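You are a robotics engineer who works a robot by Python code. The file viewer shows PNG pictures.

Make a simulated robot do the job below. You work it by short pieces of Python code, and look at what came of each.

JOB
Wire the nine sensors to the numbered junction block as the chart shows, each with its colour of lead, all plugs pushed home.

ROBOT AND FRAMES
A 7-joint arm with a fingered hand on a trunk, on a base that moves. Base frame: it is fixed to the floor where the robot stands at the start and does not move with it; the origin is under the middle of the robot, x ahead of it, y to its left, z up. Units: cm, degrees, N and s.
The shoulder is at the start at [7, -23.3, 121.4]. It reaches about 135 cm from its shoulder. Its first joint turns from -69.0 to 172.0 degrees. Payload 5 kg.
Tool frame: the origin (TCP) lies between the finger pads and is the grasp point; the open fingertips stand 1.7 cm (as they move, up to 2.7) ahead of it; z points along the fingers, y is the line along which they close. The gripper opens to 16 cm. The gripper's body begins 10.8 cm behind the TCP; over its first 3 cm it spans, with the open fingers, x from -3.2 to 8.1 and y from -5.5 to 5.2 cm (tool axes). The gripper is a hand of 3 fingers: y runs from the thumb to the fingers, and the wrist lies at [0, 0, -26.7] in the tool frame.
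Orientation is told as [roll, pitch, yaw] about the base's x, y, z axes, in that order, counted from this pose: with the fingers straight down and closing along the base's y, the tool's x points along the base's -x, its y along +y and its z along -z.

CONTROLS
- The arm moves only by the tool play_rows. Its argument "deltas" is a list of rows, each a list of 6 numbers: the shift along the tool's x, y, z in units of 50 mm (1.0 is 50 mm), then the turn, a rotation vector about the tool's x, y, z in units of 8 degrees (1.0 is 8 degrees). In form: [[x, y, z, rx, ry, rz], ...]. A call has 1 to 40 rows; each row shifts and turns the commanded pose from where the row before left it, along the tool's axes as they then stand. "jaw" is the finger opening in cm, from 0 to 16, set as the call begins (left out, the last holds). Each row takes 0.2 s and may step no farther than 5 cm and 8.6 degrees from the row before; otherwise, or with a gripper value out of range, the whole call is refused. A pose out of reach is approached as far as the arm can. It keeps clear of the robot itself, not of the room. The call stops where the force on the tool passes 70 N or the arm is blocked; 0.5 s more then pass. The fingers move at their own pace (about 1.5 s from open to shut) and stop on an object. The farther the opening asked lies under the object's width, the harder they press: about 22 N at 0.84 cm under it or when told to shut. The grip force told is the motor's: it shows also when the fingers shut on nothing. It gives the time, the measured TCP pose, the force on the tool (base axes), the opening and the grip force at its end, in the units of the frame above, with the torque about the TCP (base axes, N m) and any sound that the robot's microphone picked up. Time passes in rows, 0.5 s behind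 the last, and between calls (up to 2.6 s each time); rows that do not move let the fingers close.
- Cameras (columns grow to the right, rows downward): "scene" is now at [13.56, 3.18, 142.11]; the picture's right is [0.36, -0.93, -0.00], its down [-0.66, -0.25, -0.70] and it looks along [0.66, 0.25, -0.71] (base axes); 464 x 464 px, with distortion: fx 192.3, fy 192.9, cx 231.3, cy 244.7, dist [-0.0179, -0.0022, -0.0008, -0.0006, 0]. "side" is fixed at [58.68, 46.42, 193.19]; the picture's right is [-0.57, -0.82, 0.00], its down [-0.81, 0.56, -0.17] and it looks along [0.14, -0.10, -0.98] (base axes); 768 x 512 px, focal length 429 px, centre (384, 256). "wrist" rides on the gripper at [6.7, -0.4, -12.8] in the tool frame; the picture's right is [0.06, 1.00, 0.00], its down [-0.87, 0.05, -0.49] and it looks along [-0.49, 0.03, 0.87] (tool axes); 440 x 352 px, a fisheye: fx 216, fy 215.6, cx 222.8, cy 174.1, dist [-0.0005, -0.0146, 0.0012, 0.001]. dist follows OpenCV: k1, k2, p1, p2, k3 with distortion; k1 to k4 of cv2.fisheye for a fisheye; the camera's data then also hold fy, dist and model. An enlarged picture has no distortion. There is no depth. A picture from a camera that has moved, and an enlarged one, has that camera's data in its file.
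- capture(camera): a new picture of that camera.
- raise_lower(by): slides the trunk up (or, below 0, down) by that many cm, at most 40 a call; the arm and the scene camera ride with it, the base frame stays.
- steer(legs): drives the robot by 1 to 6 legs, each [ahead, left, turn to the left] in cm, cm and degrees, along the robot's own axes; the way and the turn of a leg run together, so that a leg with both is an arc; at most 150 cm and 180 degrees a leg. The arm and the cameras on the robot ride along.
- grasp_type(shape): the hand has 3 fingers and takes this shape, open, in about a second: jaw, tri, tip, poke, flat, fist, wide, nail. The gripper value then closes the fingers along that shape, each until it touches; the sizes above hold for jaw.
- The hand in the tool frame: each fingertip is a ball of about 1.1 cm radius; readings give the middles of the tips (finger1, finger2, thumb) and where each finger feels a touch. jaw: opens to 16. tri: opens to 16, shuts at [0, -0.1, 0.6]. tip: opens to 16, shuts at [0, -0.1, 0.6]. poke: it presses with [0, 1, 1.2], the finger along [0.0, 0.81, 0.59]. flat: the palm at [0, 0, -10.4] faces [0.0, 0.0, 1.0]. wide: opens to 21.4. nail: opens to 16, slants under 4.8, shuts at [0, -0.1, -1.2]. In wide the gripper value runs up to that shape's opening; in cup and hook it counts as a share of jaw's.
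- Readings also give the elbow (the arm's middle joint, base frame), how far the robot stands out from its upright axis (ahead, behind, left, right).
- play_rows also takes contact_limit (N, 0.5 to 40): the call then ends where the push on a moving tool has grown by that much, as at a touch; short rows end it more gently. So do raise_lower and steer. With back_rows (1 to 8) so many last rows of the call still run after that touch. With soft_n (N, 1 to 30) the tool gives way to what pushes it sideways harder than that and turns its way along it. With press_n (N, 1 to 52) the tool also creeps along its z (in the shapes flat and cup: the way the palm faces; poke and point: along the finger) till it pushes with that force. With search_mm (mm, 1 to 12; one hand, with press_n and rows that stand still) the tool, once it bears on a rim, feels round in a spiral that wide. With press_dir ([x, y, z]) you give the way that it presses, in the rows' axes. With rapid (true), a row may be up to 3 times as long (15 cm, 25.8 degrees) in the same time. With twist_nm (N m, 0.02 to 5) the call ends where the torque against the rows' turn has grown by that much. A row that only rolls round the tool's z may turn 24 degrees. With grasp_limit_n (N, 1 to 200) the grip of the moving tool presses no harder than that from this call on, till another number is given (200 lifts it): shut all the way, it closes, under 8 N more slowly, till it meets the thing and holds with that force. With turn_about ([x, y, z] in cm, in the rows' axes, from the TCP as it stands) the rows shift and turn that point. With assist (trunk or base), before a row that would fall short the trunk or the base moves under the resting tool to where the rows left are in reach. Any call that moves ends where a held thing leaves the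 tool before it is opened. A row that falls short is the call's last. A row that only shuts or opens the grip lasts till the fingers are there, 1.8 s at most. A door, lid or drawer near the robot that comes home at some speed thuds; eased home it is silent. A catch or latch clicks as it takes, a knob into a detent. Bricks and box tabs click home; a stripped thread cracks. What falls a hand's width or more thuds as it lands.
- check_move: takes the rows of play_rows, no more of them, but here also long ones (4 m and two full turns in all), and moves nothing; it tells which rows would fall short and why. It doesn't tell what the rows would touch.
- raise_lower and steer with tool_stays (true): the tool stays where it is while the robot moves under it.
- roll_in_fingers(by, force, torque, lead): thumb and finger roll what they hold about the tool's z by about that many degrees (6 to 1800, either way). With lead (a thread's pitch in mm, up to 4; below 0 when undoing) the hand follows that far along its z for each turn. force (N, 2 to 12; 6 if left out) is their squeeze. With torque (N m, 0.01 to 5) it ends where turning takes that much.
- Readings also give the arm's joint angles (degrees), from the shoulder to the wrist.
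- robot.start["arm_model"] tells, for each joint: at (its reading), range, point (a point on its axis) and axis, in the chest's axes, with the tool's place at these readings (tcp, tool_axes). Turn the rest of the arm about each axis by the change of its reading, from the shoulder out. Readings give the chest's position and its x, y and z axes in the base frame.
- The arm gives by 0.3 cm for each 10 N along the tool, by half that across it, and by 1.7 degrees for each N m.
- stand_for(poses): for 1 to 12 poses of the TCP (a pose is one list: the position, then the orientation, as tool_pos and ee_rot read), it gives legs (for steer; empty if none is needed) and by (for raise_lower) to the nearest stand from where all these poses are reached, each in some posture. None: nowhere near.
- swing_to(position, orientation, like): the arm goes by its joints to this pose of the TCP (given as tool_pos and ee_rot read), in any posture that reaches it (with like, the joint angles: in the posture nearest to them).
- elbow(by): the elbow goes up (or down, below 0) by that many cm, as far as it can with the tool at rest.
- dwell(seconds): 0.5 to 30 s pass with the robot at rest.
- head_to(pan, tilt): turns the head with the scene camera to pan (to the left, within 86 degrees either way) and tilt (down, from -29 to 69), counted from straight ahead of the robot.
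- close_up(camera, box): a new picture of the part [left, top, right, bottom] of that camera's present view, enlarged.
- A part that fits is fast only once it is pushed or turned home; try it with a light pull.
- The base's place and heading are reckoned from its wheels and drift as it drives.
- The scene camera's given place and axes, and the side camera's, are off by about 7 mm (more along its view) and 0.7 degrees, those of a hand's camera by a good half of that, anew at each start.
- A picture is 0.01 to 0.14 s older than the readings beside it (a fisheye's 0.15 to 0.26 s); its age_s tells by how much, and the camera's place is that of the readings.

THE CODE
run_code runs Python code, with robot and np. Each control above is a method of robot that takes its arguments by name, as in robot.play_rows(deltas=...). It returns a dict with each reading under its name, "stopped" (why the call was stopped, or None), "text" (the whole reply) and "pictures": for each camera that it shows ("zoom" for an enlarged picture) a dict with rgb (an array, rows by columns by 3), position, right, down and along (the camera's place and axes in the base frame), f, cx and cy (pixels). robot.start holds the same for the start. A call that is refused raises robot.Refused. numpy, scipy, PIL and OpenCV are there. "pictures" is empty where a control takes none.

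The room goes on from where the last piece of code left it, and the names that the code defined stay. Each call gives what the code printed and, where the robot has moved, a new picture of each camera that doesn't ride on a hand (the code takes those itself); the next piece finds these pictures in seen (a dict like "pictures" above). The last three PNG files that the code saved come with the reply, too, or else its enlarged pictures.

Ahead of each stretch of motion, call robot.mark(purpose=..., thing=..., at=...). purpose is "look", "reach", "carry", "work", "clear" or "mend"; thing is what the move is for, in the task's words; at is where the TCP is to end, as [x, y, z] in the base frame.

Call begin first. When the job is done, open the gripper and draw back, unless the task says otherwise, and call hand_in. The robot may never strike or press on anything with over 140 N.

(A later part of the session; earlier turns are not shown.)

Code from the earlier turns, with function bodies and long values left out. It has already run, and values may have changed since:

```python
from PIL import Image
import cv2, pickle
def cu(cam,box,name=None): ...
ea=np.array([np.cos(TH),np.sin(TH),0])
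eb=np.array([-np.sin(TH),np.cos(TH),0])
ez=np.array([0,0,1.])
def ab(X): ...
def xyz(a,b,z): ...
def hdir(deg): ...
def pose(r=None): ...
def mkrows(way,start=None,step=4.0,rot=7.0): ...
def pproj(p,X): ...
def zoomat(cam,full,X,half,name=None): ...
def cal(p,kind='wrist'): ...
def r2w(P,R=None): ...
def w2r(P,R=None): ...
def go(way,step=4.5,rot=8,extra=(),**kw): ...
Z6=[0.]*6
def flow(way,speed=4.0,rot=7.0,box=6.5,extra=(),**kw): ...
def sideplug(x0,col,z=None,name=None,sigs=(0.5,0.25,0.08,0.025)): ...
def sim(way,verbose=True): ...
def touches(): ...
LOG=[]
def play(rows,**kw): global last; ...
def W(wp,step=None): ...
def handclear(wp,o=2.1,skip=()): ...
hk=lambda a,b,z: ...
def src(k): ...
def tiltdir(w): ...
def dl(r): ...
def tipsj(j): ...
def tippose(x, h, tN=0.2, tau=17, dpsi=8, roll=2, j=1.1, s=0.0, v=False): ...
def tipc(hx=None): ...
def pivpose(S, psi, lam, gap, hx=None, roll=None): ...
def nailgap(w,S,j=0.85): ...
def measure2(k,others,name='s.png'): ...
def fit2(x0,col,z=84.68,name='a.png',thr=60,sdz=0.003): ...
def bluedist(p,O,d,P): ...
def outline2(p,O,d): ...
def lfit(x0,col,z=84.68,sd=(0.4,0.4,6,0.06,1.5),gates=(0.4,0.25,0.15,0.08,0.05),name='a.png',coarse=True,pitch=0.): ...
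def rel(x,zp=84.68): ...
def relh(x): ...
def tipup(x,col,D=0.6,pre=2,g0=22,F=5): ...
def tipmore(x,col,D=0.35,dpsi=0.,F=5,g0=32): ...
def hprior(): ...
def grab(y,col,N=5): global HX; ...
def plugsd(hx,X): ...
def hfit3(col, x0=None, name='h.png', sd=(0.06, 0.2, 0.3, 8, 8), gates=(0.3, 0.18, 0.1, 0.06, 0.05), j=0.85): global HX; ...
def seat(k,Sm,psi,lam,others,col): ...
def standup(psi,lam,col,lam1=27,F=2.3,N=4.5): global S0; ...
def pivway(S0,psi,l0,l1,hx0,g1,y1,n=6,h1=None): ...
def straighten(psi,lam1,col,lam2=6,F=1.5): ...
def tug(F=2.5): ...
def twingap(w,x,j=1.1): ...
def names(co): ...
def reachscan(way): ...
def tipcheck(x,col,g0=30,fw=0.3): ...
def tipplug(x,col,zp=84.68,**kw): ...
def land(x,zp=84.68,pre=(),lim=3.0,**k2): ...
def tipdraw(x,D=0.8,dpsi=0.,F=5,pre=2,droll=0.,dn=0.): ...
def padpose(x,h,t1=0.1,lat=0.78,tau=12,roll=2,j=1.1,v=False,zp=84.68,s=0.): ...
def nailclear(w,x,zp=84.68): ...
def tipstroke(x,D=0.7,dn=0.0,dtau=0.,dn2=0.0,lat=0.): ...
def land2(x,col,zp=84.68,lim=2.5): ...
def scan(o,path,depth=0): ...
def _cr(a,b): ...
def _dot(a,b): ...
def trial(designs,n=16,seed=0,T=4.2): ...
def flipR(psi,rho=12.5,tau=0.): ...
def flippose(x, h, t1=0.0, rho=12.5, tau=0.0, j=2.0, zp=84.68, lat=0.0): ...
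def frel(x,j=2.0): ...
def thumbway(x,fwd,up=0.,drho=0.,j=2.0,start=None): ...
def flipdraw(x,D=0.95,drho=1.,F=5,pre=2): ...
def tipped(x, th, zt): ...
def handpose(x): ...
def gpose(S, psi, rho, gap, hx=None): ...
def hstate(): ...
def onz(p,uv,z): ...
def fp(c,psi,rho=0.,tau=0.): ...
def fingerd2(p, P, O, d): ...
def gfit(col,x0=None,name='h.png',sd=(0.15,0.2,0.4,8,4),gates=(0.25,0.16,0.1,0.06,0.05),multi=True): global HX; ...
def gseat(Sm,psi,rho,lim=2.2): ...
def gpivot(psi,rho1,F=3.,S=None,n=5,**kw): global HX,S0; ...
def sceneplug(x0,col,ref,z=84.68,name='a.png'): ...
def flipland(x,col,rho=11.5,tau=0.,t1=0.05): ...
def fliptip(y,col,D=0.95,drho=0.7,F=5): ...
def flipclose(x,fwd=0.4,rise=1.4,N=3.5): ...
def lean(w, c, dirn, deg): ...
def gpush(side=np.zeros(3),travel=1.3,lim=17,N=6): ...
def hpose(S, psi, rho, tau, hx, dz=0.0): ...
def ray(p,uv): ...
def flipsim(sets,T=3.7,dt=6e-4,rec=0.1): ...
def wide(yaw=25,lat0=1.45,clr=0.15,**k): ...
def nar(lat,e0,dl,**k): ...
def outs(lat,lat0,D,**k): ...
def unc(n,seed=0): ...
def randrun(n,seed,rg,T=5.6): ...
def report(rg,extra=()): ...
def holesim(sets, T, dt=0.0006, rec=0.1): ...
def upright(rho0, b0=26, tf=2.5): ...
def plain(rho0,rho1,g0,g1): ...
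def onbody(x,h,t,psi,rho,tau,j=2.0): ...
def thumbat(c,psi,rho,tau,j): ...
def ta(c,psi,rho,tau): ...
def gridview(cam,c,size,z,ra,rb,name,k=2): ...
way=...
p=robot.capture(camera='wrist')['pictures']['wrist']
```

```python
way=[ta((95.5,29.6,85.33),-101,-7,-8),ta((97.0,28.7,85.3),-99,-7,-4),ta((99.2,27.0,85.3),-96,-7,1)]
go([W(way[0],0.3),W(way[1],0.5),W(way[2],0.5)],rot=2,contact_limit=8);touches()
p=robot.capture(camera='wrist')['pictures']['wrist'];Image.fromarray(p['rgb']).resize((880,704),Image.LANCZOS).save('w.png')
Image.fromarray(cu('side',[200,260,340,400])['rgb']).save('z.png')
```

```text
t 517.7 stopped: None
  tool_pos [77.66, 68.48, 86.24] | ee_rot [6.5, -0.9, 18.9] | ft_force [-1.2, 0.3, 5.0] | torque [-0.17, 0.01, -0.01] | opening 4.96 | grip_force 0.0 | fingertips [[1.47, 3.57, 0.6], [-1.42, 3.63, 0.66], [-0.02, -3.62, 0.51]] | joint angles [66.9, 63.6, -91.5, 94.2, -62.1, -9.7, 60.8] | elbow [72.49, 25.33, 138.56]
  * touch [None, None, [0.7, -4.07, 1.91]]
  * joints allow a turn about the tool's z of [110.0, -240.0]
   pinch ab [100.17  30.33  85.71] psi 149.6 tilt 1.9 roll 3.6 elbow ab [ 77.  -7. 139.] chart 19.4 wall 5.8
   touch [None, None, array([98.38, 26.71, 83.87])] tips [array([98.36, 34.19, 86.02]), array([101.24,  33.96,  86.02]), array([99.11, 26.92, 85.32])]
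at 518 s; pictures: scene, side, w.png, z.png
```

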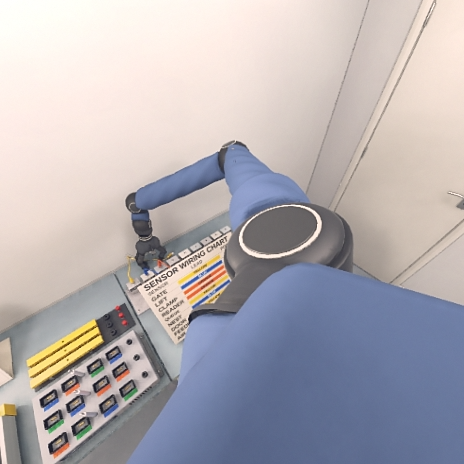

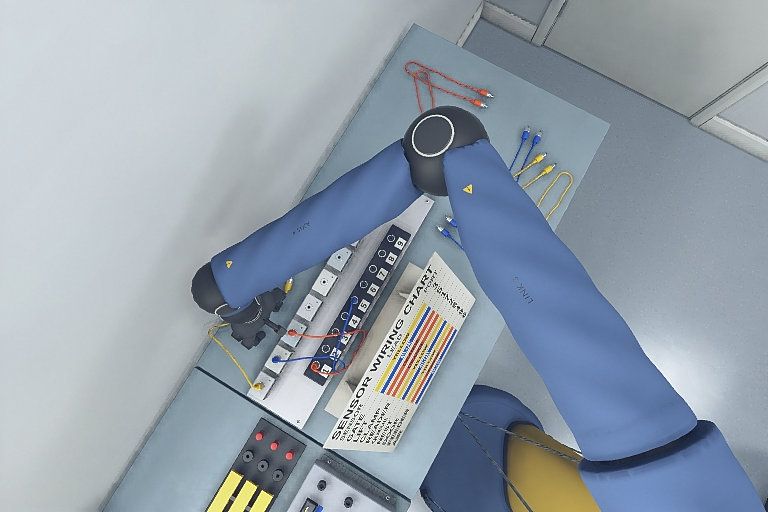

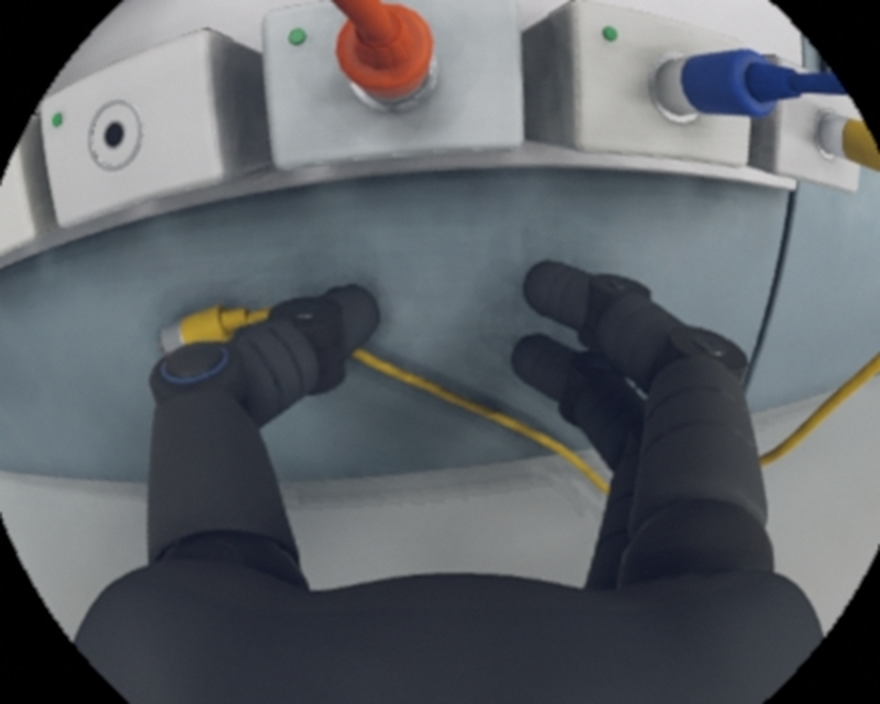

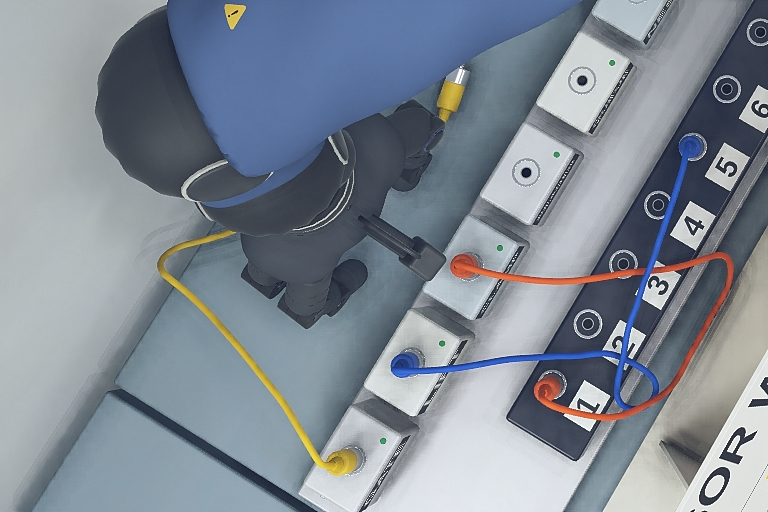

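```python
w=cal(robot.capture(camera='wrist')['pictures']['wrist']);pz=gridview('wrist',(99,21),70,84.7,range(96,103),range(16,26),'z.png')
sd_=cal(robot.capture(camera='side')['pictures']['side'],'side');ps=cal(cu('side',[200,260,340,400]),'side')
A=ab(onz(ps,(459,70),84.7));B=ab(onz(ps,(447,109),84.7));print(A,B,np.degrees(np.arctan2(*(A-B)[[1,0]])))
x=sideplug([A[0],A[1],np.degrees(np.arctan2(*(A-B)[[1,0]]))],'y',name='a.png')
for tau in (0,4): 
    wp=flippose(np.r_[x,84.7],0.9,rho=12,tau=tau,zp=84.7);print(handclear(wp,2.0),sim([wp],False))
```

```text
[99.94 18.88 84.7 ] [99.2  21.59 84.7 ] -74.69220717423178
side fit [ 99.94  18.71 -77.02] 12.9
sens 2.1 block 11.1 wall 8.6 table 1.6 plug 3.7 CLAMP (8.45843687775753, 19.89994209641048, 4.862015623539278, 0.004274656388595825)
sens 1.8 block 10.9 wall 9.5 table 1.5 plug 3.5 CLAMP (11.264408336410945, 19.38082327573654, 5.633168127128528, 0.0035343300916788204)
at 518 s; pictures: z.png, a.png
```

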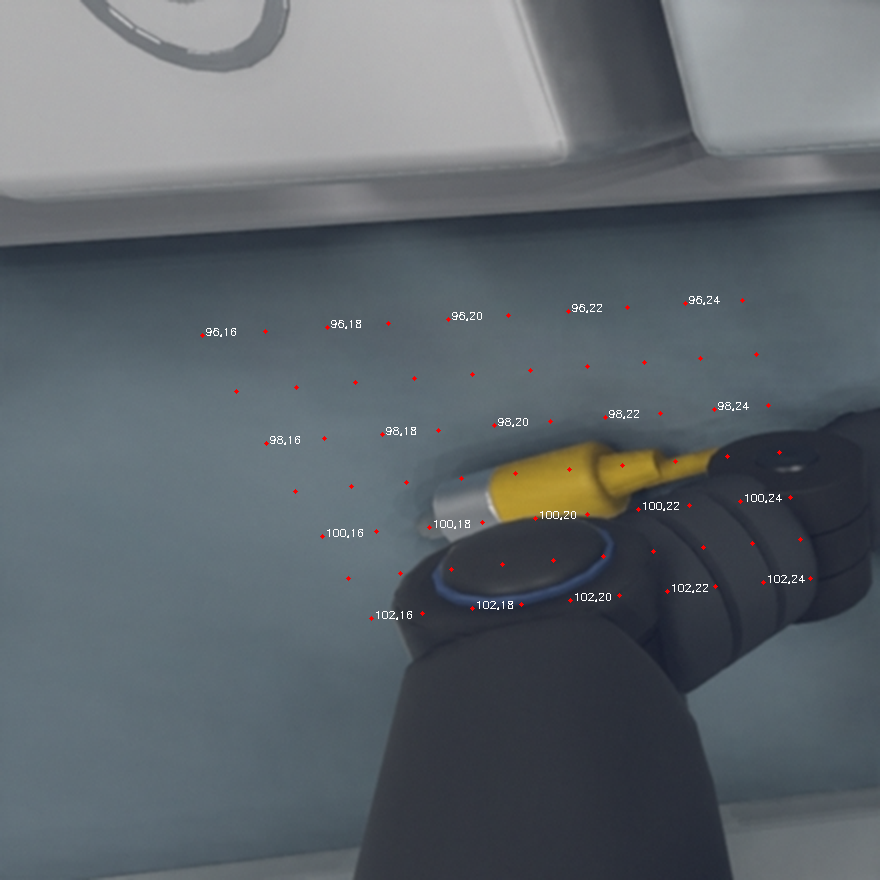

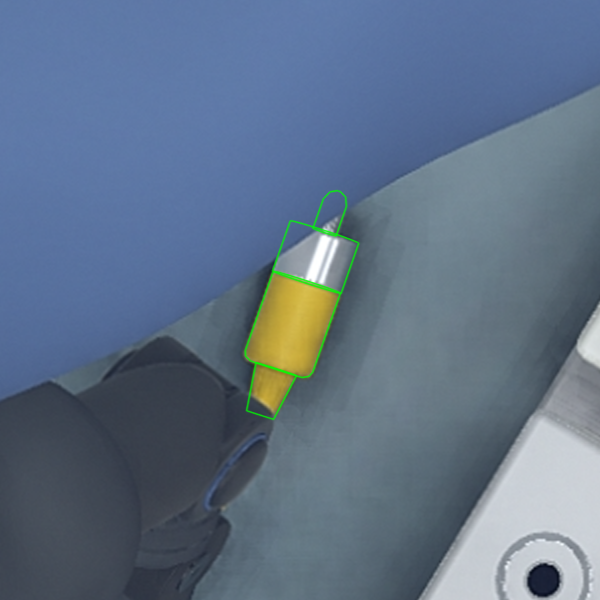

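```python
x=np.r_[99.85,18.6,-77.,84.7];P,R=r2w(*pose());wp=flippose(x,0.9,rho=12,tau=2,zp=84.7)
w0=(P+1.6*ez-0.4*ea+0.3*eb,R);mid=(wp[0]+1.6*ez+1.0*eb,wp[1])
robot.mark(purpose='reach',thing='yellow lead plug (for port 3)',at=list(w2r(*wp)[0]))
r=play(mkrows([W(w0,0.8)]));r=flow([W(((w0[0]+mid[0])/2+1.0*ez,flipR(-86,3,2))),W(mid),W(wp)],speed=1.8,rot=4,jaw=2.0)
x=lfit(x,'y',z=84.72,sd=(.4,.4,6,.08,.3));frel(x)
```

```text
rows 15
t 522.0 stopped: None
  tool_pos [81.77, 59.7, 87.59] | ee_rot [-11.8, -2.0, 37.9] | ft_force [0.0, 0.2, 0.5] | torque [0.0, -0.01, 0.0] | opening 2.0 | grip_force 0.1 | fingertips [[1.46, 2.1, 0.64], [-1.56, 2.13, 0.58], [0.06, -2.23, 0.51]] | joint angles [71.3, 63.6, -97.0, 95.2, -74.2, -20.3, 46.8] | elbow [72.61, 26.0, 140.47]
  * joints allow a turn about the tool's z of [130.0, -220.0]
   pinch ab [100.25  20.72  87.12] psi 167.4 tilt -7.0 roll -12.6 elbow ab [ 77.  -6. 140.] chart 20.2 wall 6.0
lfit [100.1   18.53 -47.91  84.71   0.04] n 204 q 186 rms 0.009
   t/lat/up  thumb [0.1  0.07 2.81] f1 [ 4.43 -0.66  1.85] f2 [ 2.99 -3.29  1.92]  yaw err -29.5
at 522 s; pictures: scene, side, a.png
```

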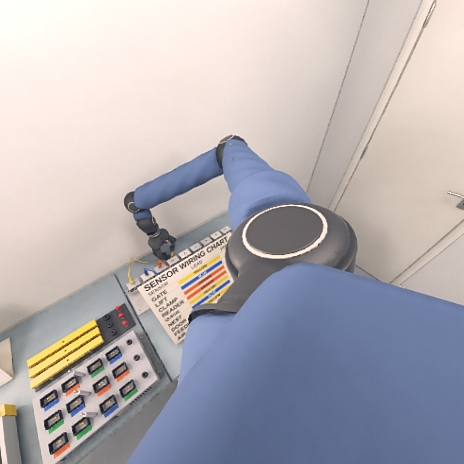

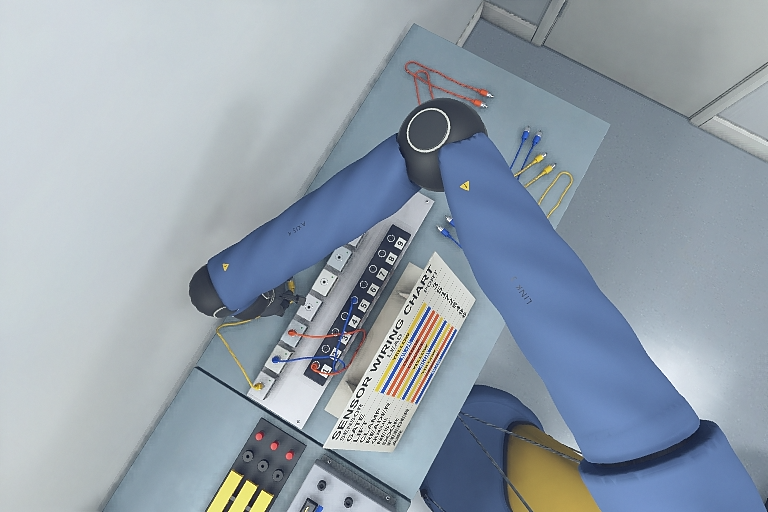

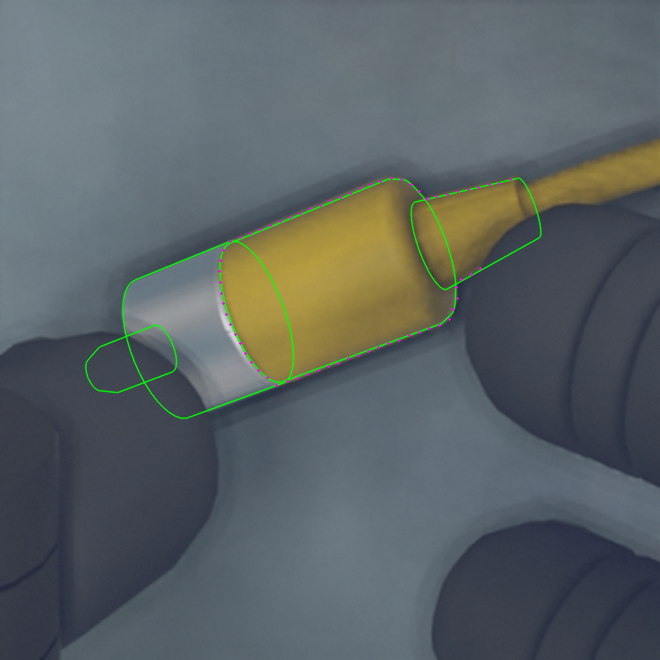

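```python
xy0=x.copy()
for dp in (0,-7):
  for tau in (0,-6,-12):
    for rho in (12,8):
      y=xy0.copy();y[2]+=dp;wp=flippose(y,-0.1,rho=rho,tau=tau,zp=y[3]);print(dp,tau,rho,handclear(wp,2.0),np.round(sim([wp],False),1))
p=robot.capture(camera='wrist')['pictures']['wrist'];Image.fromarray(p['rgb']).resize((880,704),Image.LANCZOS).save('w.png')
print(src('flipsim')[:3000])
```

```text
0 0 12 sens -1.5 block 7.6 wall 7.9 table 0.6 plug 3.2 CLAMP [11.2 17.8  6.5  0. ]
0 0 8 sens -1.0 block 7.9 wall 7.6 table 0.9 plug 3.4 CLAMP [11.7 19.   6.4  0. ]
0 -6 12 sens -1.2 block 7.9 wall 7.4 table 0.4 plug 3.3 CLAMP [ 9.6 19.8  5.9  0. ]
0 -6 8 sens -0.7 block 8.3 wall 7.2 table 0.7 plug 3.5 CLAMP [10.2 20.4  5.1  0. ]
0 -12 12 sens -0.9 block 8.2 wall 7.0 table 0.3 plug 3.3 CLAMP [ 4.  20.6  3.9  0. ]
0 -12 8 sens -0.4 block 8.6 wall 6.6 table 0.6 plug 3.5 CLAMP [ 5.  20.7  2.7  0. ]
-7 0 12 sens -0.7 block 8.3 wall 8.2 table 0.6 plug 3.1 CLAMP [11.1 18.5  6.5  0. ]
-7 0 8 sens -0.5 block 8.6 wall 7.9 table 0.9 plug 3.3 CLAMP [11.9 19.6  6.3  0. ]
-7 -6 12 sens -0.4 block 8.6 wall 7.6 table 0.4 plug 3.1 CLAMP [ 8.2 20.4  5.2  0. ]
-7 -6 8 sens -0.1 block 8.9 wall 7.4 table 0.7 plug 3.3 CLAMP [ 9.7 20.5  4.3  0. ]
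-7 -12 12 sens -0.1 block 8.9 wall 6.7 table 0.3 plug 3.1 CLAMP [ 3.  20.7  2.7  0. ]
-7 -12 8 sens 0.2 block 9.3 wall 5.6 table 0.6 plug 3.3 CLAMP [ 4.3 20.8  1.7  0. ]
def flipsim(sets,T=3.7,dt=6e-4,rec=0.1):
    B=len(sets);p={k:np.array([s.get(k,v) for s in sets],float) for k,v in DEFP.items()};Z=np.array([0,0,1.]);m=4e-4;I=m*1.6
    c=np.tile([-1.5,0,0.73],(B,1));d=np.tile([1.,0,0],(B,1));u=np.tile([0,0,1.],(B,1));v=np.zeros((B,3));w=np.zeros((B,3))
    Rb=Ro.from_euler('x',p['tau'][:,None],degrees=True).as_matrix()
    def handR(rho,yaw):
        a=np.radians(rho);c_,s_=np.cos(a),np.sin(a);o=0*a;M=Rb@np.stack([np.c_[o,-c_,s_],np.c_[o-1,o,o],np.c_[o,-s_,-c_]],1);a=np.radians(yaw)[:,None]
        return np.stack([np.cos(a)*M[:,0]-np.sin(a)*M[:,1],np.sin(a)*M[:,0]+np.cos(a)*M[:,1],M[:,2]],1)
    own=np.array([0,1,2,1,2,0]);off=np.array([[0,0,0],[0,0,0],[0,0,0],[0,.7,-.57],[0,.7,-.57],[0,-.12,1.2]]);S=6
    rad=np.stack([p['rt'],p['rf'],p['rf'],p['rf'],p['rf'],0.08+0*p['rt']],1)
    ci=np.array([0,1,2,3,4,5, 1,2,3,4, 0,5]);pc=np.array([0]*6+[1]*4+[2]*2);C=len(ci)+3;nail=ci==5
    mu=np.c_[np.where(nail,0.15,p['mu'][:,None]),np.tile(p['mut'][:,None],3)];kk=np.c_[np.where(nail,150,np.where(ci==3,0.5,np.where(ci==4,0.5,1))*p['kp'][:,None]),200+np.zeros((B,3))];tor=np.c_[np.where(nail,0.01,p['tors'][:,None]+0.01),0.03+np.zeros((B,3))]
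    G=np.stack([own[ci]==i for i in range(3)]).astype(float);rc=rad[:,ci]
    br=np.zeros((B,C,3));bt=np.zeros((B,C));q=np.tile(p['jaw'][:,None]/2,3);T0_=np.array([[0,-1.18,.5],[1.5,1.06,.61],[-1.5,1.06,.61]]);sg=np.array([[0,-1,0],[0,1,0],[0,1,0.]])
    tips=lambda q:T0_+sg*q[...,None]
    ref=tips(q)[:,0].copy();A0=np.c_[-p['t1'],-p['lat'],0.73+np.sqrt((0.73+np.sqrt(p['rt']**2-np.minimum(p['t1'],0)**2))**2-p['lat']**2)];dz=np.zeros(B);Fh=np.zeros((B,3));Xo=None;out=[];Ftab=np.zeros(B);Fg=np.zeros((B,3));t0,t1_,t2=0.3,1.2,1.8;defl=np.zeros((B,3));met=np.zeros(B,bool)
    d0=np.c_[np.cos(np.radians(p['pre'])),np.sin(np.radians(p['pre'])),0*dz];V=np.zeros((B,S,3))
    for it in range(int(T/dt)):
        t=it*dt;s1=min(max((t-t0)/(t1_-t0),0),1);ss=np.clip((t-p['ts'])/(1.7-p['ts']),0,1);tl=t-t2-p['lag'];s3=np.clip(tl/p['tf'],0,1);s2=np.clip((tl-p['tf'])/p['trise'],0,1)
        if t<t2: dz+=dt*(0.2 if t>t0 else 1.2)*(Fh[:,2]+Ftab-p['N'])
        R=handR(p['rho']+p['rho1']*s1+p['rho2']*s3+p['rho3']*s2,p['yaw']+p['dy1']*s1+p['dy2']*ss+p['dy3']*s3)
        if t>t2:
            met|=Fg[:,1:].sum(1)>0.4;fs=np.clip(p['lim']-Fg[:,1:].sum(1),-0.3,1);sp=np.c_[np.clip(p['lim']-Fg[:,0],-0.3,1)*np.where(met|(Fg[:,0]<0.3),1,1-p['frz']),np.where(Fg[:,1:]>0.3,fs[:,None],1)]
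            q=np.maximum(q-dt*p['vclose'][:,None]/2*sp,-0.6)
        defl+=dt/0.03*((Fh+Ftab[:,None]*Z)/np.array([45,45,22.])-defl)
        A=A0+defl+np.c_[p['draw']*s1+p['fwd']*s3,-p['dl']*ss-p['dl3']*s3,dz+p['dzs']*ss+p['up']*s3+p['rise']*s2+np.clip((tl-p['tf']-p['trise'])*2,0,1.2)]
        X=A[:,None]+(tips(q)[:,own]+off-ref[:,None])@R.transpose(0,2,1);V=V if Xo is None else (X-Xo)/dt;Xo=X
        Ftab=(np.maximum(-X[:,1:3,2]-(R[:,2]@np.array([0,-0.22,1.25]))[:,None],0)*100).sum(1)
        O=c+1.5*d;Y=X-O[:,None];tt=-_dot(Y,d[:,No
at 522 s; pictures: w.png
```

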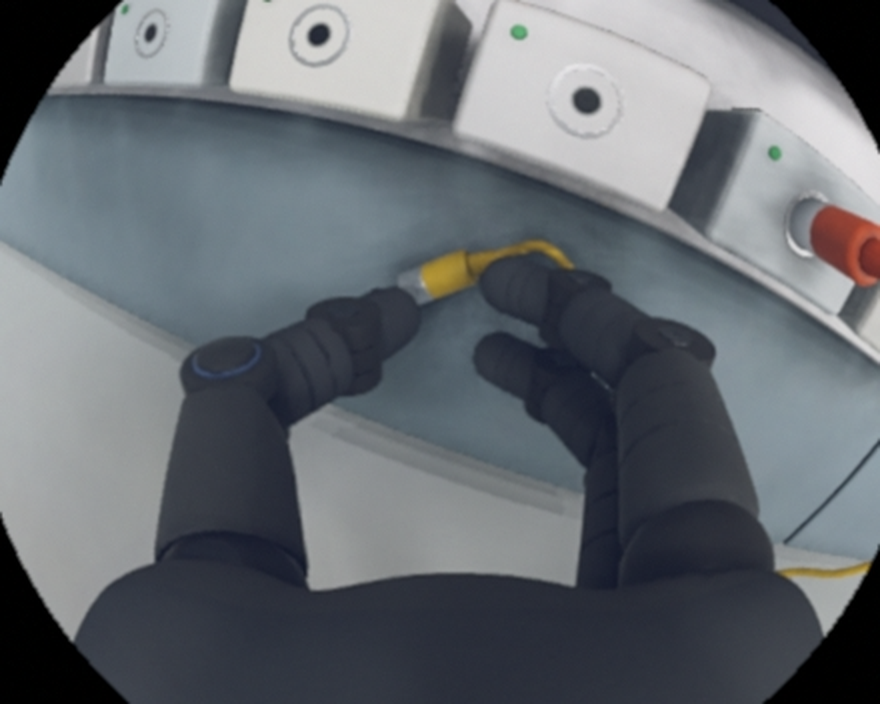

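```python
def astride(x,t,z,psi,rho,tau,lat=0.,j=2.0):
    R=flipR(psi,rho,tau);return xyz(x[0],x[1],z)-t*hdir(x[2])+lat*hdir(x[2]-90)-R@tipsj(j)[:2].mean(0),R
w1=astride(xy0,3.2,87.0,-62,9,-1);w2=astride(xy0,2.9,86.5,-54,9,-2)
for w in (w1,w2,astride(xy0,2.9,85.55,-54,9,-2)): print(handclear(w,2.0),np.round(sim([w],False),1))
robot.mark(purpose='reach',thing='yellow lead plug (for port 3)',at=list(w2r(*w2)[0]))
r=flow([W(w1),W(w2)],speed=0.8,rot=5)
x=lfit(xy0,'y',z=84.72,sd=(.4,.4,6,.08,.3));frel(x)
```

```text
sens 0.6 block 9.6 wall 8.4 table 2.0 plug 4.1 CLAMP [11.1 20.3  6.   0. ]
sens 0.3 block 9.3 wall 7.2 table 1.5 plug 4.6 CLAMP [11.  20.4  5.9  0. ]
sens -0.1 block 9.0 wall 7.2 table 0.6 plug 4.6 CLAMP [11.3 20.   5.9  0. ]
rows 12
t 524.5 stopped: None
  tool_pos [82.14, 58.21, 87.32] | ee_rot [-8.9, 2.0, 61.2] | ft_force [0.4, 0.0, -0.2] | torque [0.01, -0.02, 0.02] | opening 2.0 | grip_force 0.0 | fingertips [[1.46, 2.1, 0.64], [-1.56, 2.13, 0.58], [0.06, -2.23, 0.51]] | joint angles [73.0, 66.2, -99.6, 95.7, -70.5, -17.4, 20.4] | elbow [72.6, 23.73, 141.58]
  * joints allow a turn about the tool's z of [150.0, -190.0]
   pinch ab [99.87 19.52 86.79] psi -168.2 tilt -1.9 roll -11.7 elbow ab [ 76.  -8. 142.] chart 20.2 wall 6.3
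lfit [100.02  18.65 -44.4   84.69   0.06] n 126 q 119 rms 0.006
   t/lat/up  thumb [-1.19  0.52  2.44] f1 [3.17 1.36 1.8 ] f2 [ 2.71 -1.61  1.67]  yaw err -9.0
at 525 s; pictures: scene, side, a.png
```

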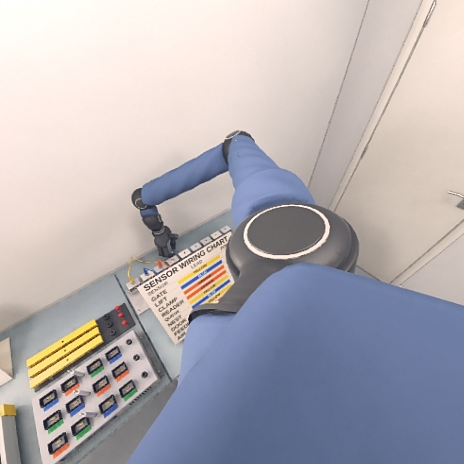

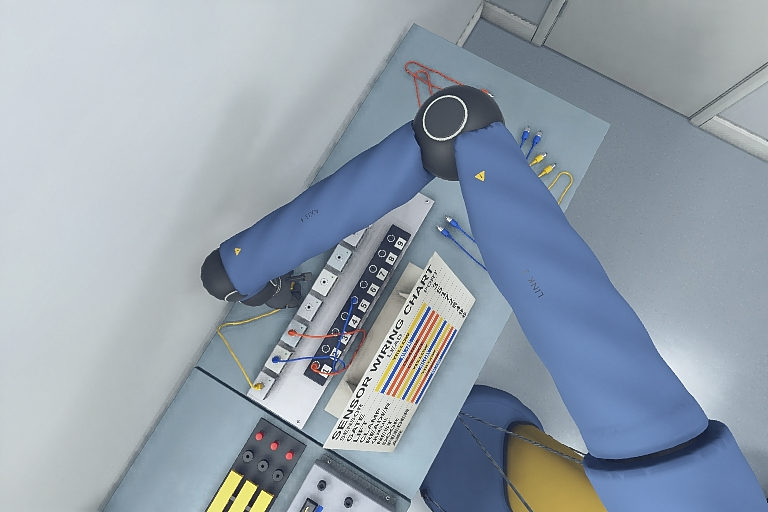

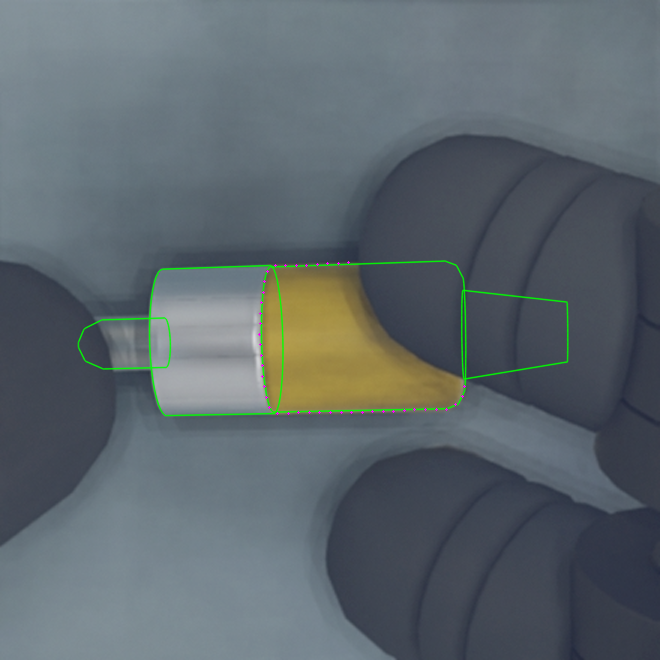

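```python
xy0=x.copy();way=[astride(xy0,2.75,85.6,-54,10,-2,lat=-0.1)]
for s in (0.33,0.66,1.0):
    y=xy0.copy();y[2]-=27*s;y[:2]+=0.35*s*ab(hdir(30))[:2];way.append(astride(y,2.75+0.35*s,85.58,-54-20*s,10+5*s,-2+2*s,lat=-0.1-0.15*s))
for w in way: print(handclear(w,2.0))
go([W(way[0],0.3)]+[W(w,0.3) for w in way[1:]],rot=3.5,contact_limit=6);touches()
x=lfit(y,'y',z=84.72,sd=(.4,.4,8,.08,.3));frel(x)
```

```text
sens -0.2 block 8.9 wall 7.3 table 0.6 plug 4.6 CLAMP
sens 0.5 block 9.5 wall 7.8 table 0.6 plug 4.2 CLAMP
sens 1.3 block 10.2 wall 8.1 table 0.6 plug 4.1 CLAMP
sens 2.3 block 11.1 wall 8.2 table 0.7 plug 4.4 CLAMP
t 526.9 stopped: None
  tool_pos [82.75, 59.44, 86.66] | ee_rot [-15.0, -0.1, 41.1] | ft_force [-1.1, -1.1, 3.2] | torque [0.02, 0.03, -0.01] | opening 2.0 | grip_force 0.1 | fingertips [[1.46, 2.1, 0.64], [-1.53, 1.98, 0.59], [0.06, -2.23, 0.51]] | joint angles [71.8, 61.6, -98.3, 92.7, -76.3, -21.2, 44.0] | elbow [73.04, 27.53, 139.55]
  * touch [[0.66, 2.01, 1.09], [-0.73, 1.98, 1.13], None]
  * joints allow a turn about the tool's z of [130.0, -220.0]
   pinch ab [101.02  20.08  86.18] psi 170.6 tilt -6.8 roll -16.3 elbow ab [ 78.  -5. 140.] chart 20.4 wall 4.9
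   touch [array([99.16, 21.51, 85.09]), array([100.51,  21.86,  85.06]), None] tips [array([98.34, 21.48, 85.5 ]), array([101.24,  22.22,  85.58]), array([100.84,  17.89,  86.74])]
lfit [100.95  19.3  -64.22  84.7    0.09] n 135 q 116 rms 0.011
   t/lat/up  thumb [-1.19  0.65  2.01] f1 [3.08 1.45 0.88] f2 [ 2.6  -1.51  0.85]  yaw err -9.6
at 527 s; pictures: scene, side, a.png
```

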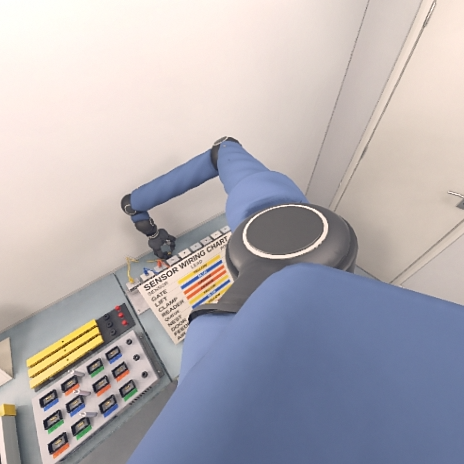

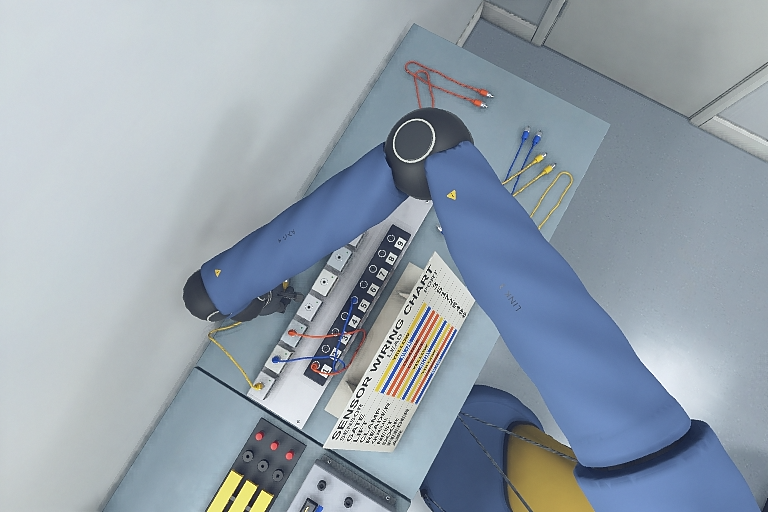

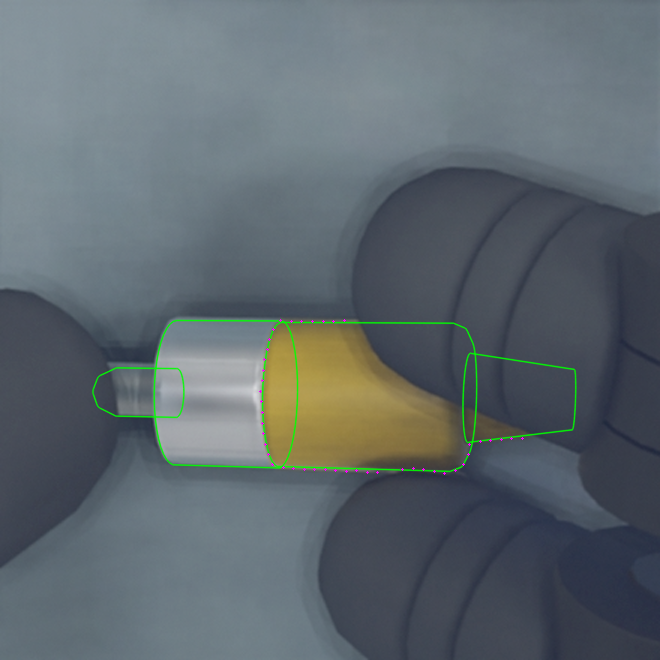

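```python
P,R=r2w(*pose());dv=3.6*hdir(-82)
go([W((P+dv,R),0.6)],contact_limit=6);touches()
y=x.copy();y[:2]+=ab(dv)[:2];x=lfit(y,'y',z=84.72,sd=(.5,.5,8,.08,.3));frel(x)
```

```text
t 528.8 stopped: None
  tool_pos [84.66, 56.17, 86.54] | ee_rot [-15.0, -0.2, 41.1] | ft_force [0.2, 1.4, 2.5] | torque [0.03, 0.03, -0.01] | opening 1.93 | grip_force 0.0 | fingertips [[1.49, 1.99, 0.58], [-1.49, 2.03, 0.74], [0.06, -2.23, 0.51]] | joint angles [71.8, 64.3, -99.0, 92.3, -74.4, -20.9, 40.6] | elbow [72.53, 25.07, 140.39]
  * touch [[0.7, 2.01, 1.09], [-0.7, 1.89, 1.08], None]
  * joints allow a turn about the tool's z of [130.0, -220.0]
   pinch ab [101.38  16.31  86.06] psi 170.6 tilt -6.9 roll -16.2 elbow ab [ 77.  -7. 140.] chart 20.3 wall 4.8
   touch [array([99.48, 17.73, 84.96]), array([100.86,  18.02,  85.01]), None] tips [array([98.69, 17.62, 85.46]), array([101.55,  18.45,  85.31]), array([101.2 ,  14.12,  86.62])]
lfit [101.31  15.52 -63.76  84.66   0.05] n 111 q 104 rms 0.006
   t/lat/up  thumb [-1.17  0.66  1.93] f1 [3.1  1.42 0.78] f2 [ 2.6  -1.54  0.77]  yaw err -10.1
at 529 s; pictures: scene, side, a.png
```

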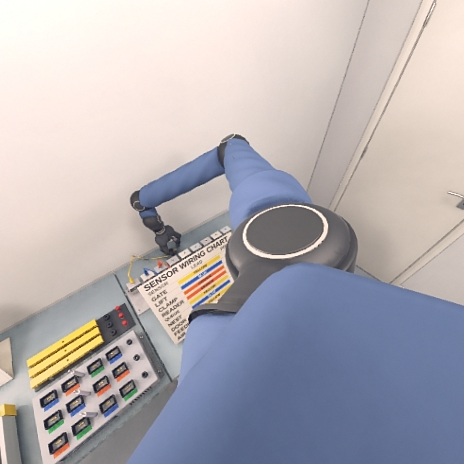

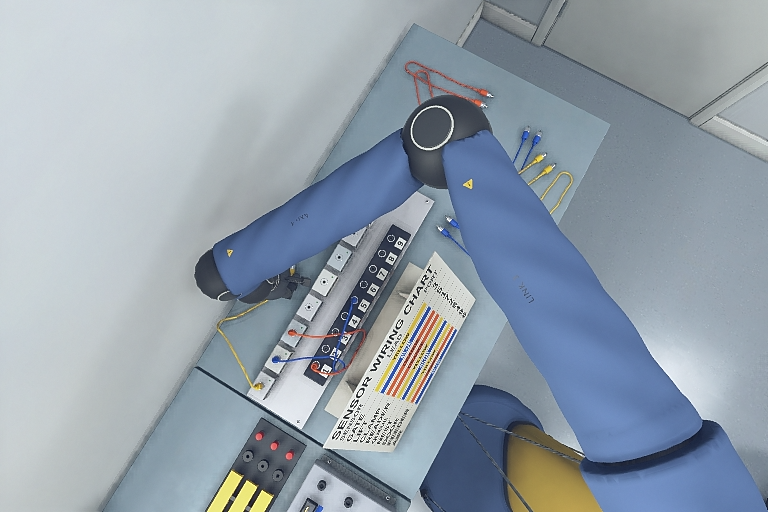

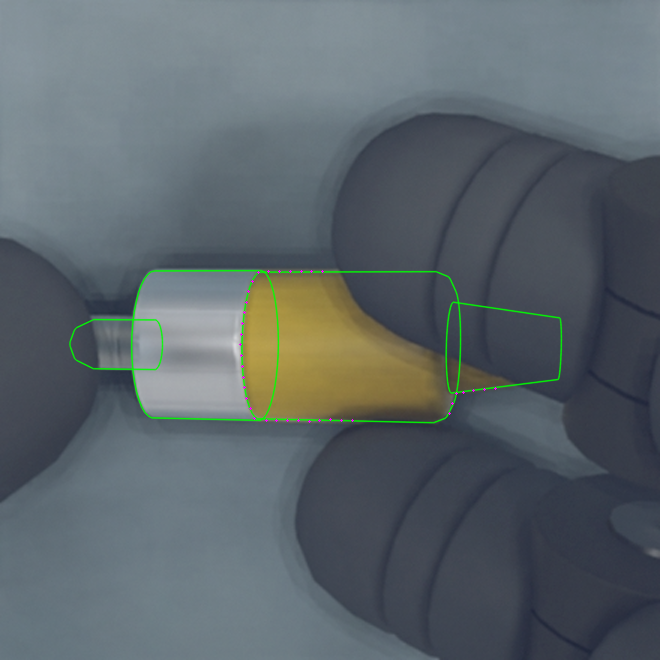

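```python
P,R=r2w(*pose());wp=flippose(x,0.7,rho=12,tau=0,zp=84.7);print(handclear(flippose(x,0,rho=12,zp=84.7),2.0),sim([wp],False))
go([W((P+0.55*ez-0.45*hdir(x[2]),R),0.25),W(wp,0.4)],rot=4);touches()
x=lfit(x,'y',z=84.72,sd=(.4,.4,8,.08,.3));frel(x)
```

```text
sens 1.5 block 10.5 wall 7.3 table 0.7 plug 6.1 CLAMP (11.239369672549444, 20.251337677437906, 5.145228281983023, 0.0010401695338095238)
t 530.5 stopped: None
  tool_pos [83.83, 57.18, 87.45] | ee_rot [-12.2, 0.3, 50.7] | ft_force [0.6, -0.4, 0.2] | torque [-0.02, 0.0, 0.02] | opening 2.02 | grip_force 0.2 | fingertips [[1.5, 2.12, 0.6], [-1.49, 2.03, 0.74], [0.06, -2.23, 0.51]] | joint angles [72.0, 65.8, -98.4, 94.6, -72.2, -20.1, 30.8] | elbow [72.53, 24.06, 141.32]
  * joints allow a turn about the tool's z of [140.0, -210.0]
   pinch ab [101.03  17.73  86.95] psi -179.3 tilt -5.0 roll -13.9 elbow ab [ 76.  -8. 141.] chart 20.4 wall 5.8
   touch [] tips [array([98.08, 18.69, 86.42]), array([100.83,  19.89,  86.29]), array([101.23,  15.51,  87.42])]
lfit [101.43  15.81 -55.47  84.71   0.04] n 165 q 156 rms 0.006
   t/lat/up  thumb [-0.09  0.27  2.68] f1 [4.21 1.13 1.75] f2 [ 3.78 -1.84  1.71]  yaw err -8.6
at 530 s; pictures: scene, side, a.png
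```

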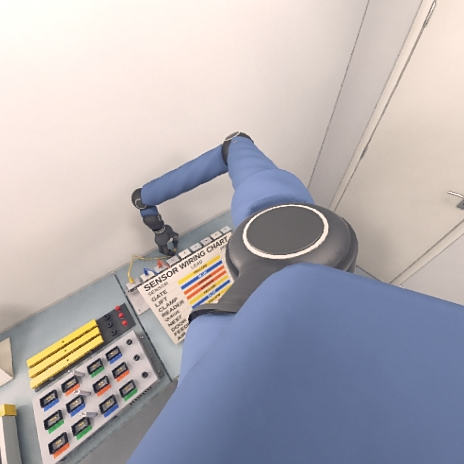

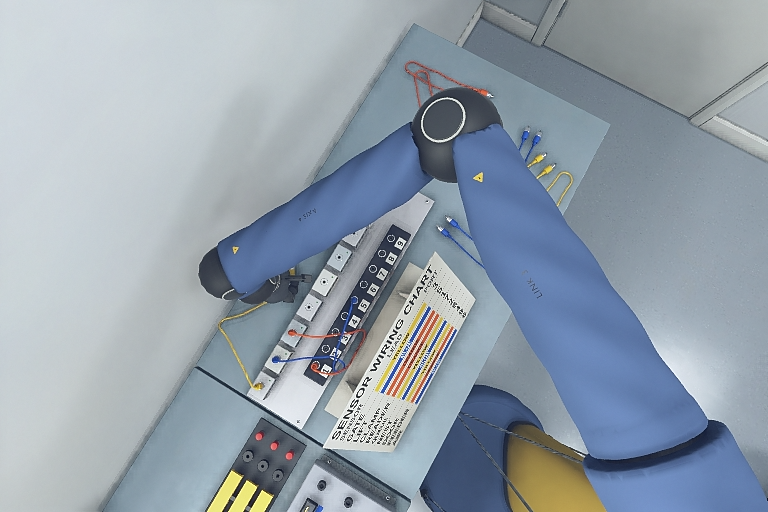

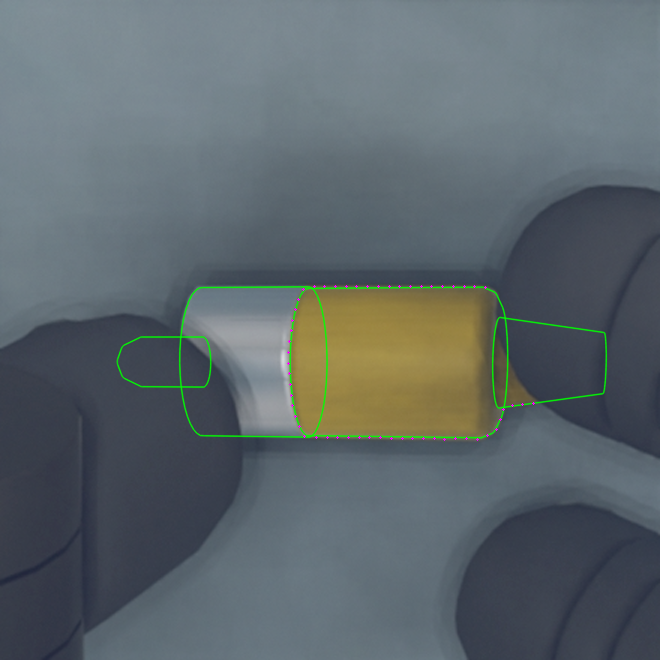

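```python
x=lfit(x,'y',z=84.72,sd=(.4,.4,8,.08,.3),coarse=False);x[2]-=1.0
print(handclear(flippose(x,0,rho=11.5,zp=84.7),2.0))
y,o=flipland(x,'y')
if abs(o[2,1])<0.22 and -0.15<o[2,0]<0.3:
    z,good=fliptip(y,'y')
```

```text
lfit [101.44  15.8  -55.36  84.7    0.03] n 165 q 157 rms 0.006
sens 0.8 block 9.8 wall 6.8 table 0.7 plug 6.1 CLAMP
t 532.4 stopped: stopped in row 7: the force on the tool changed by as much as was asked; the commanded pose now lies on the row's line, as far along as the tool got
  tool_pos [83.72, 57.32, 86.65] | ee_rot [-11.5, -0.2, 58.6] | ft_force [0.4, 0.5, -0.7] | torque [0.02, 0.01, 0.03] | opening 2.05 | grip_force 0.0 | fingertips [[1.5, 2.12, 0.6], [-1.49, 2.03, 0.74], [0.06, -2.23, 0.51]] | joint angles [71.2, 66.8, -98.6, 95.5, -68.9, -20.8, 22.1] | elbow [72.47, 23.09, 141.13]
  * joints allow a turn about the tool's z of [150.0, -200.0]
  * stopped in row 7 the force on the tool changed by as much as was asked; the commanded pose now lies on the row's line, as far along as the tool got
   pinch ab [100.97  18.01  86.15] psi -171.5 tilt -5.2 roll -13.1 elbow ab [ 76.  -9. 141.] chart 19.6 wall 6.6
   touch [] tips [array([97.91, 18.57, 85.63]), array([100.47,  20.13,  85.53]), array([101.47,  15.84,  86.59])]
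lfit [101.47  15.8  -55.27  84.7    0.39] n 190 q 166 rms 0.010
   t/lat/up  thumb [ 0.06 -0.08  1.86] f1 [4.23 1.35 0.99] f2 [ 4.2  -1.65  0.98]  yaw err -1.0
draw None F fwd -0.5 lat 0.2 up 1.7 pinch ab [101.42  17.48  85.75] psi -171.4 tilt -5.4 roll -13.4
   touch [array([98.48, 17.52, 84.3 ]), array([100.84,  18.95,  84.03]), array([101.62,  15.8 ,  85.39])] tips [array([98.37, 18.03, 85.22]), array([100.92,  19.6 ,  85.11]), array([102.06,  15.26,  86.1 ])]
lfit [101.2   15.11 -62.4   84.56 -26.53] n 55 q 22 rms 0.040
   t/lat/up  thumb [ 0.64 -0.78  1.49] f1 [ 3.75  1.15 -1.09] f2 [ 4.06 -1.83 -1.27]  yaw err 6.2
good True
at 535 s; pictures: scene, side, a.png
```

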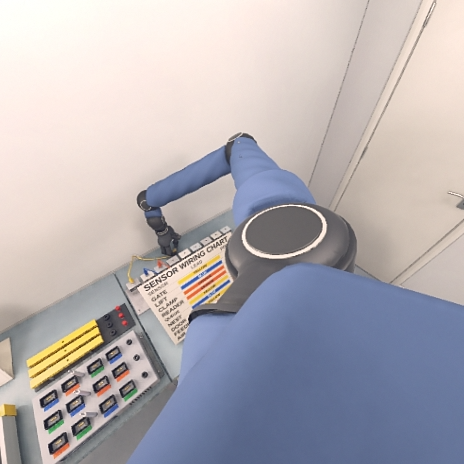

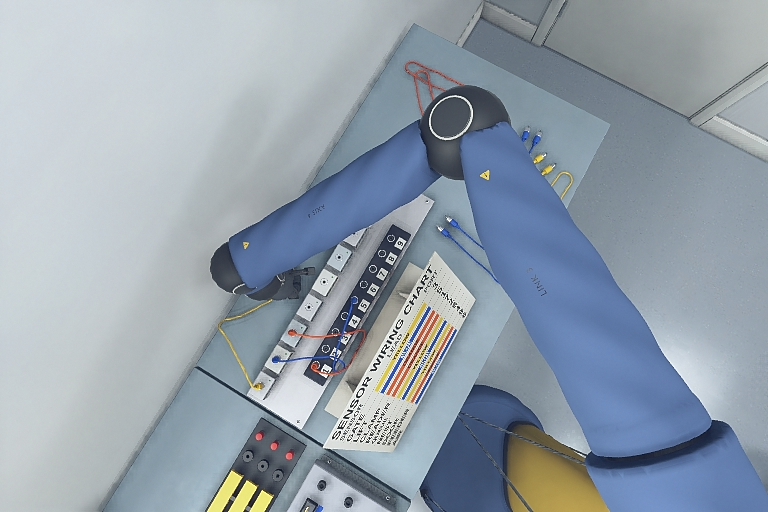

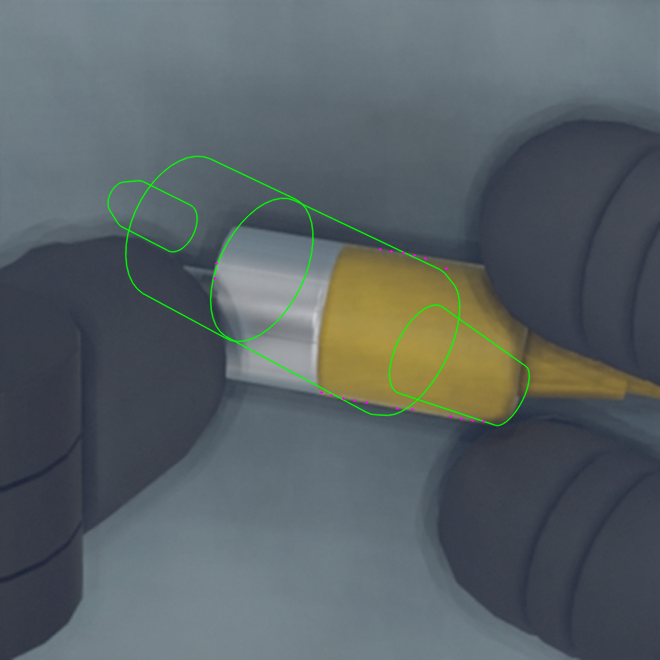

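```python
x=lfit(y,'y',z=84.7,sd=(.3,.3,5,.06,2),coarse=False);frel(x)
for l in LOG:
    pass
idx=[i for i,l in enumerate(LOG) if l.get('touch') and l['touch'][2] and l['touch'][0] is None and abs(l['opening']-2.0)<0.15][-12:]
for i in idx: l=LOG[i];print(i,l['time'],ab(r2w(np.array(l['tool_pos']))).round(2),l['ft_force'],l['touch'],(l['stopped'] or '')[:30])
```

```text
lfit [101.47  15.9  -57.93  84.72   2.73] n 180 q 141 rms 0.015
   t/lat/up  thumb [-0.76 -0.13  1.43] f1 [3.36 1.49 0.7 ] f2 [ 3.48 -1.5   0.69]  yaw err 1.7
1 149.7 [91.56 30.03 92.51] [0.8, 1.2, 2.5] [None, None, [-0.74, -2.44, 1.94]] stopped in row 5: the force on
5 160.8 [91.69 30.05 92.29] [0.3, 0.5, 0.6] [None, None, [-0.72, -2.47, 1.96]] stopped in row 7: the force on
42 241.8 [101.02  26.12  86.06] [0.0, -1.2, 1.4] [None, None, [-0.7, -2.45, 1.88]] stopped in row 6: the force on
109 393.9 [102.48  -7.2   86.62] [-0.5, 1.8, 1.0] [None, None, [-0.08, -2.1, 1.62]] stopped in row 7: the force on
110 396.0 [102.3   -6.3   86.42] [-0.4, 0.5, 2.4] [None, [-2.11, 1.83, 1.9], [-0.12, -1.64, 1.38]] 
126 456.5 [101.28  20.79  86.69] [0.0, 1.4, 0.9] [None, None, [0.16, -2.0, 1.63]] stopped in row 6: the force on
127 458.5 [101.12  20.06  86.53] [0.6, -1.0, 4.1] [None, None, [0.08, -1.48, 1.15]] 
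143 500.4 [96.35 22.78 87.17] [0.2, -0.4, 0.6] [None, None, [-0.07, -2.43, 1.91]] stopped in row 4: the force on
at 535 s; pictures: a.png
```

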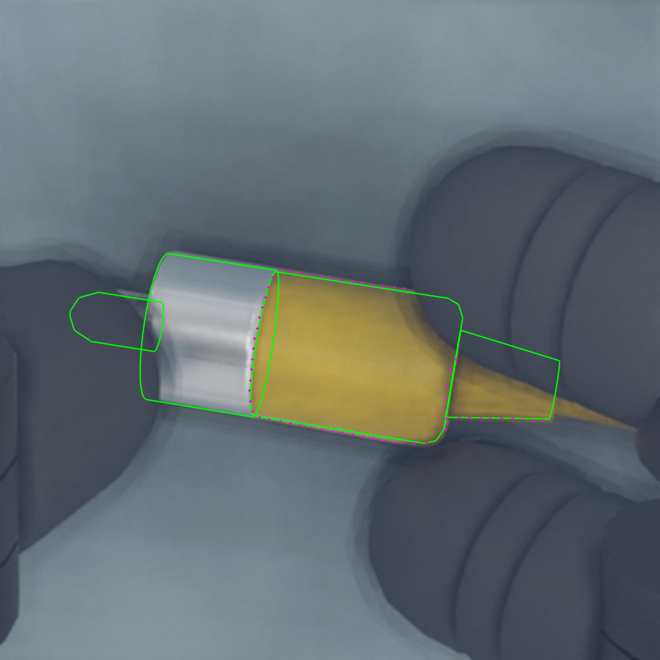

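```python
def flipland(x,col,rho=11.0,tau=0.,t1=0.08,pre=(),depth=0.2):
    kw=dict(rho=rho,tau=tau,zp=x[3],t1=t1)
    r=play(mkrows(list(pre)+[W(flippose(x,0.3,**kw),0.4),W(flippose(x,0.08,**kw),0.2),W(flippose(x,-depth,**kw),0.15)],rot=3)+[Z6,Z6]);print('landed',r['stopped'],'F',ab(np.array(r['mean force'])));touches()
    y=lfit(x,col,z=x[3],sd=(0.3,0.3,5,0.06,1.0),coarse=False);o=frel(y);return y,o
x[3]=84.70;P,R=r2w(*pose());robot.mark(purpose='mend',thing='yellow lead plug (for port 3)',at=list(w2r(*flippose(x,0))[0]))
y,o=flipland(x,'y',pre=[W((P+0.6*ez+0.05*hdir(x[2]),R),0.3)])
```

```text
landed None F [ 0.09 -0.55  4.69]
   touch [None, None, array([101.3 ,  16.01,  85.49])] tips [array([97.93, 18.65, 85.59]), array([100.4 ,  20.24,  85.39]), array([101.39,  15.87,  86.48])]
lfit [101.4   16.05 -54.31  84.69   0.49] n 190 q 172 rms 0.008
   t/lat/up  thumb [-0.09  0.07  1.76] f1 [4.14 1.31 0.9 ] f2 [ 3.97 -1.69  0.86]  yaw err -3.6
at 537 s; pictures: scene, side, a.png
```

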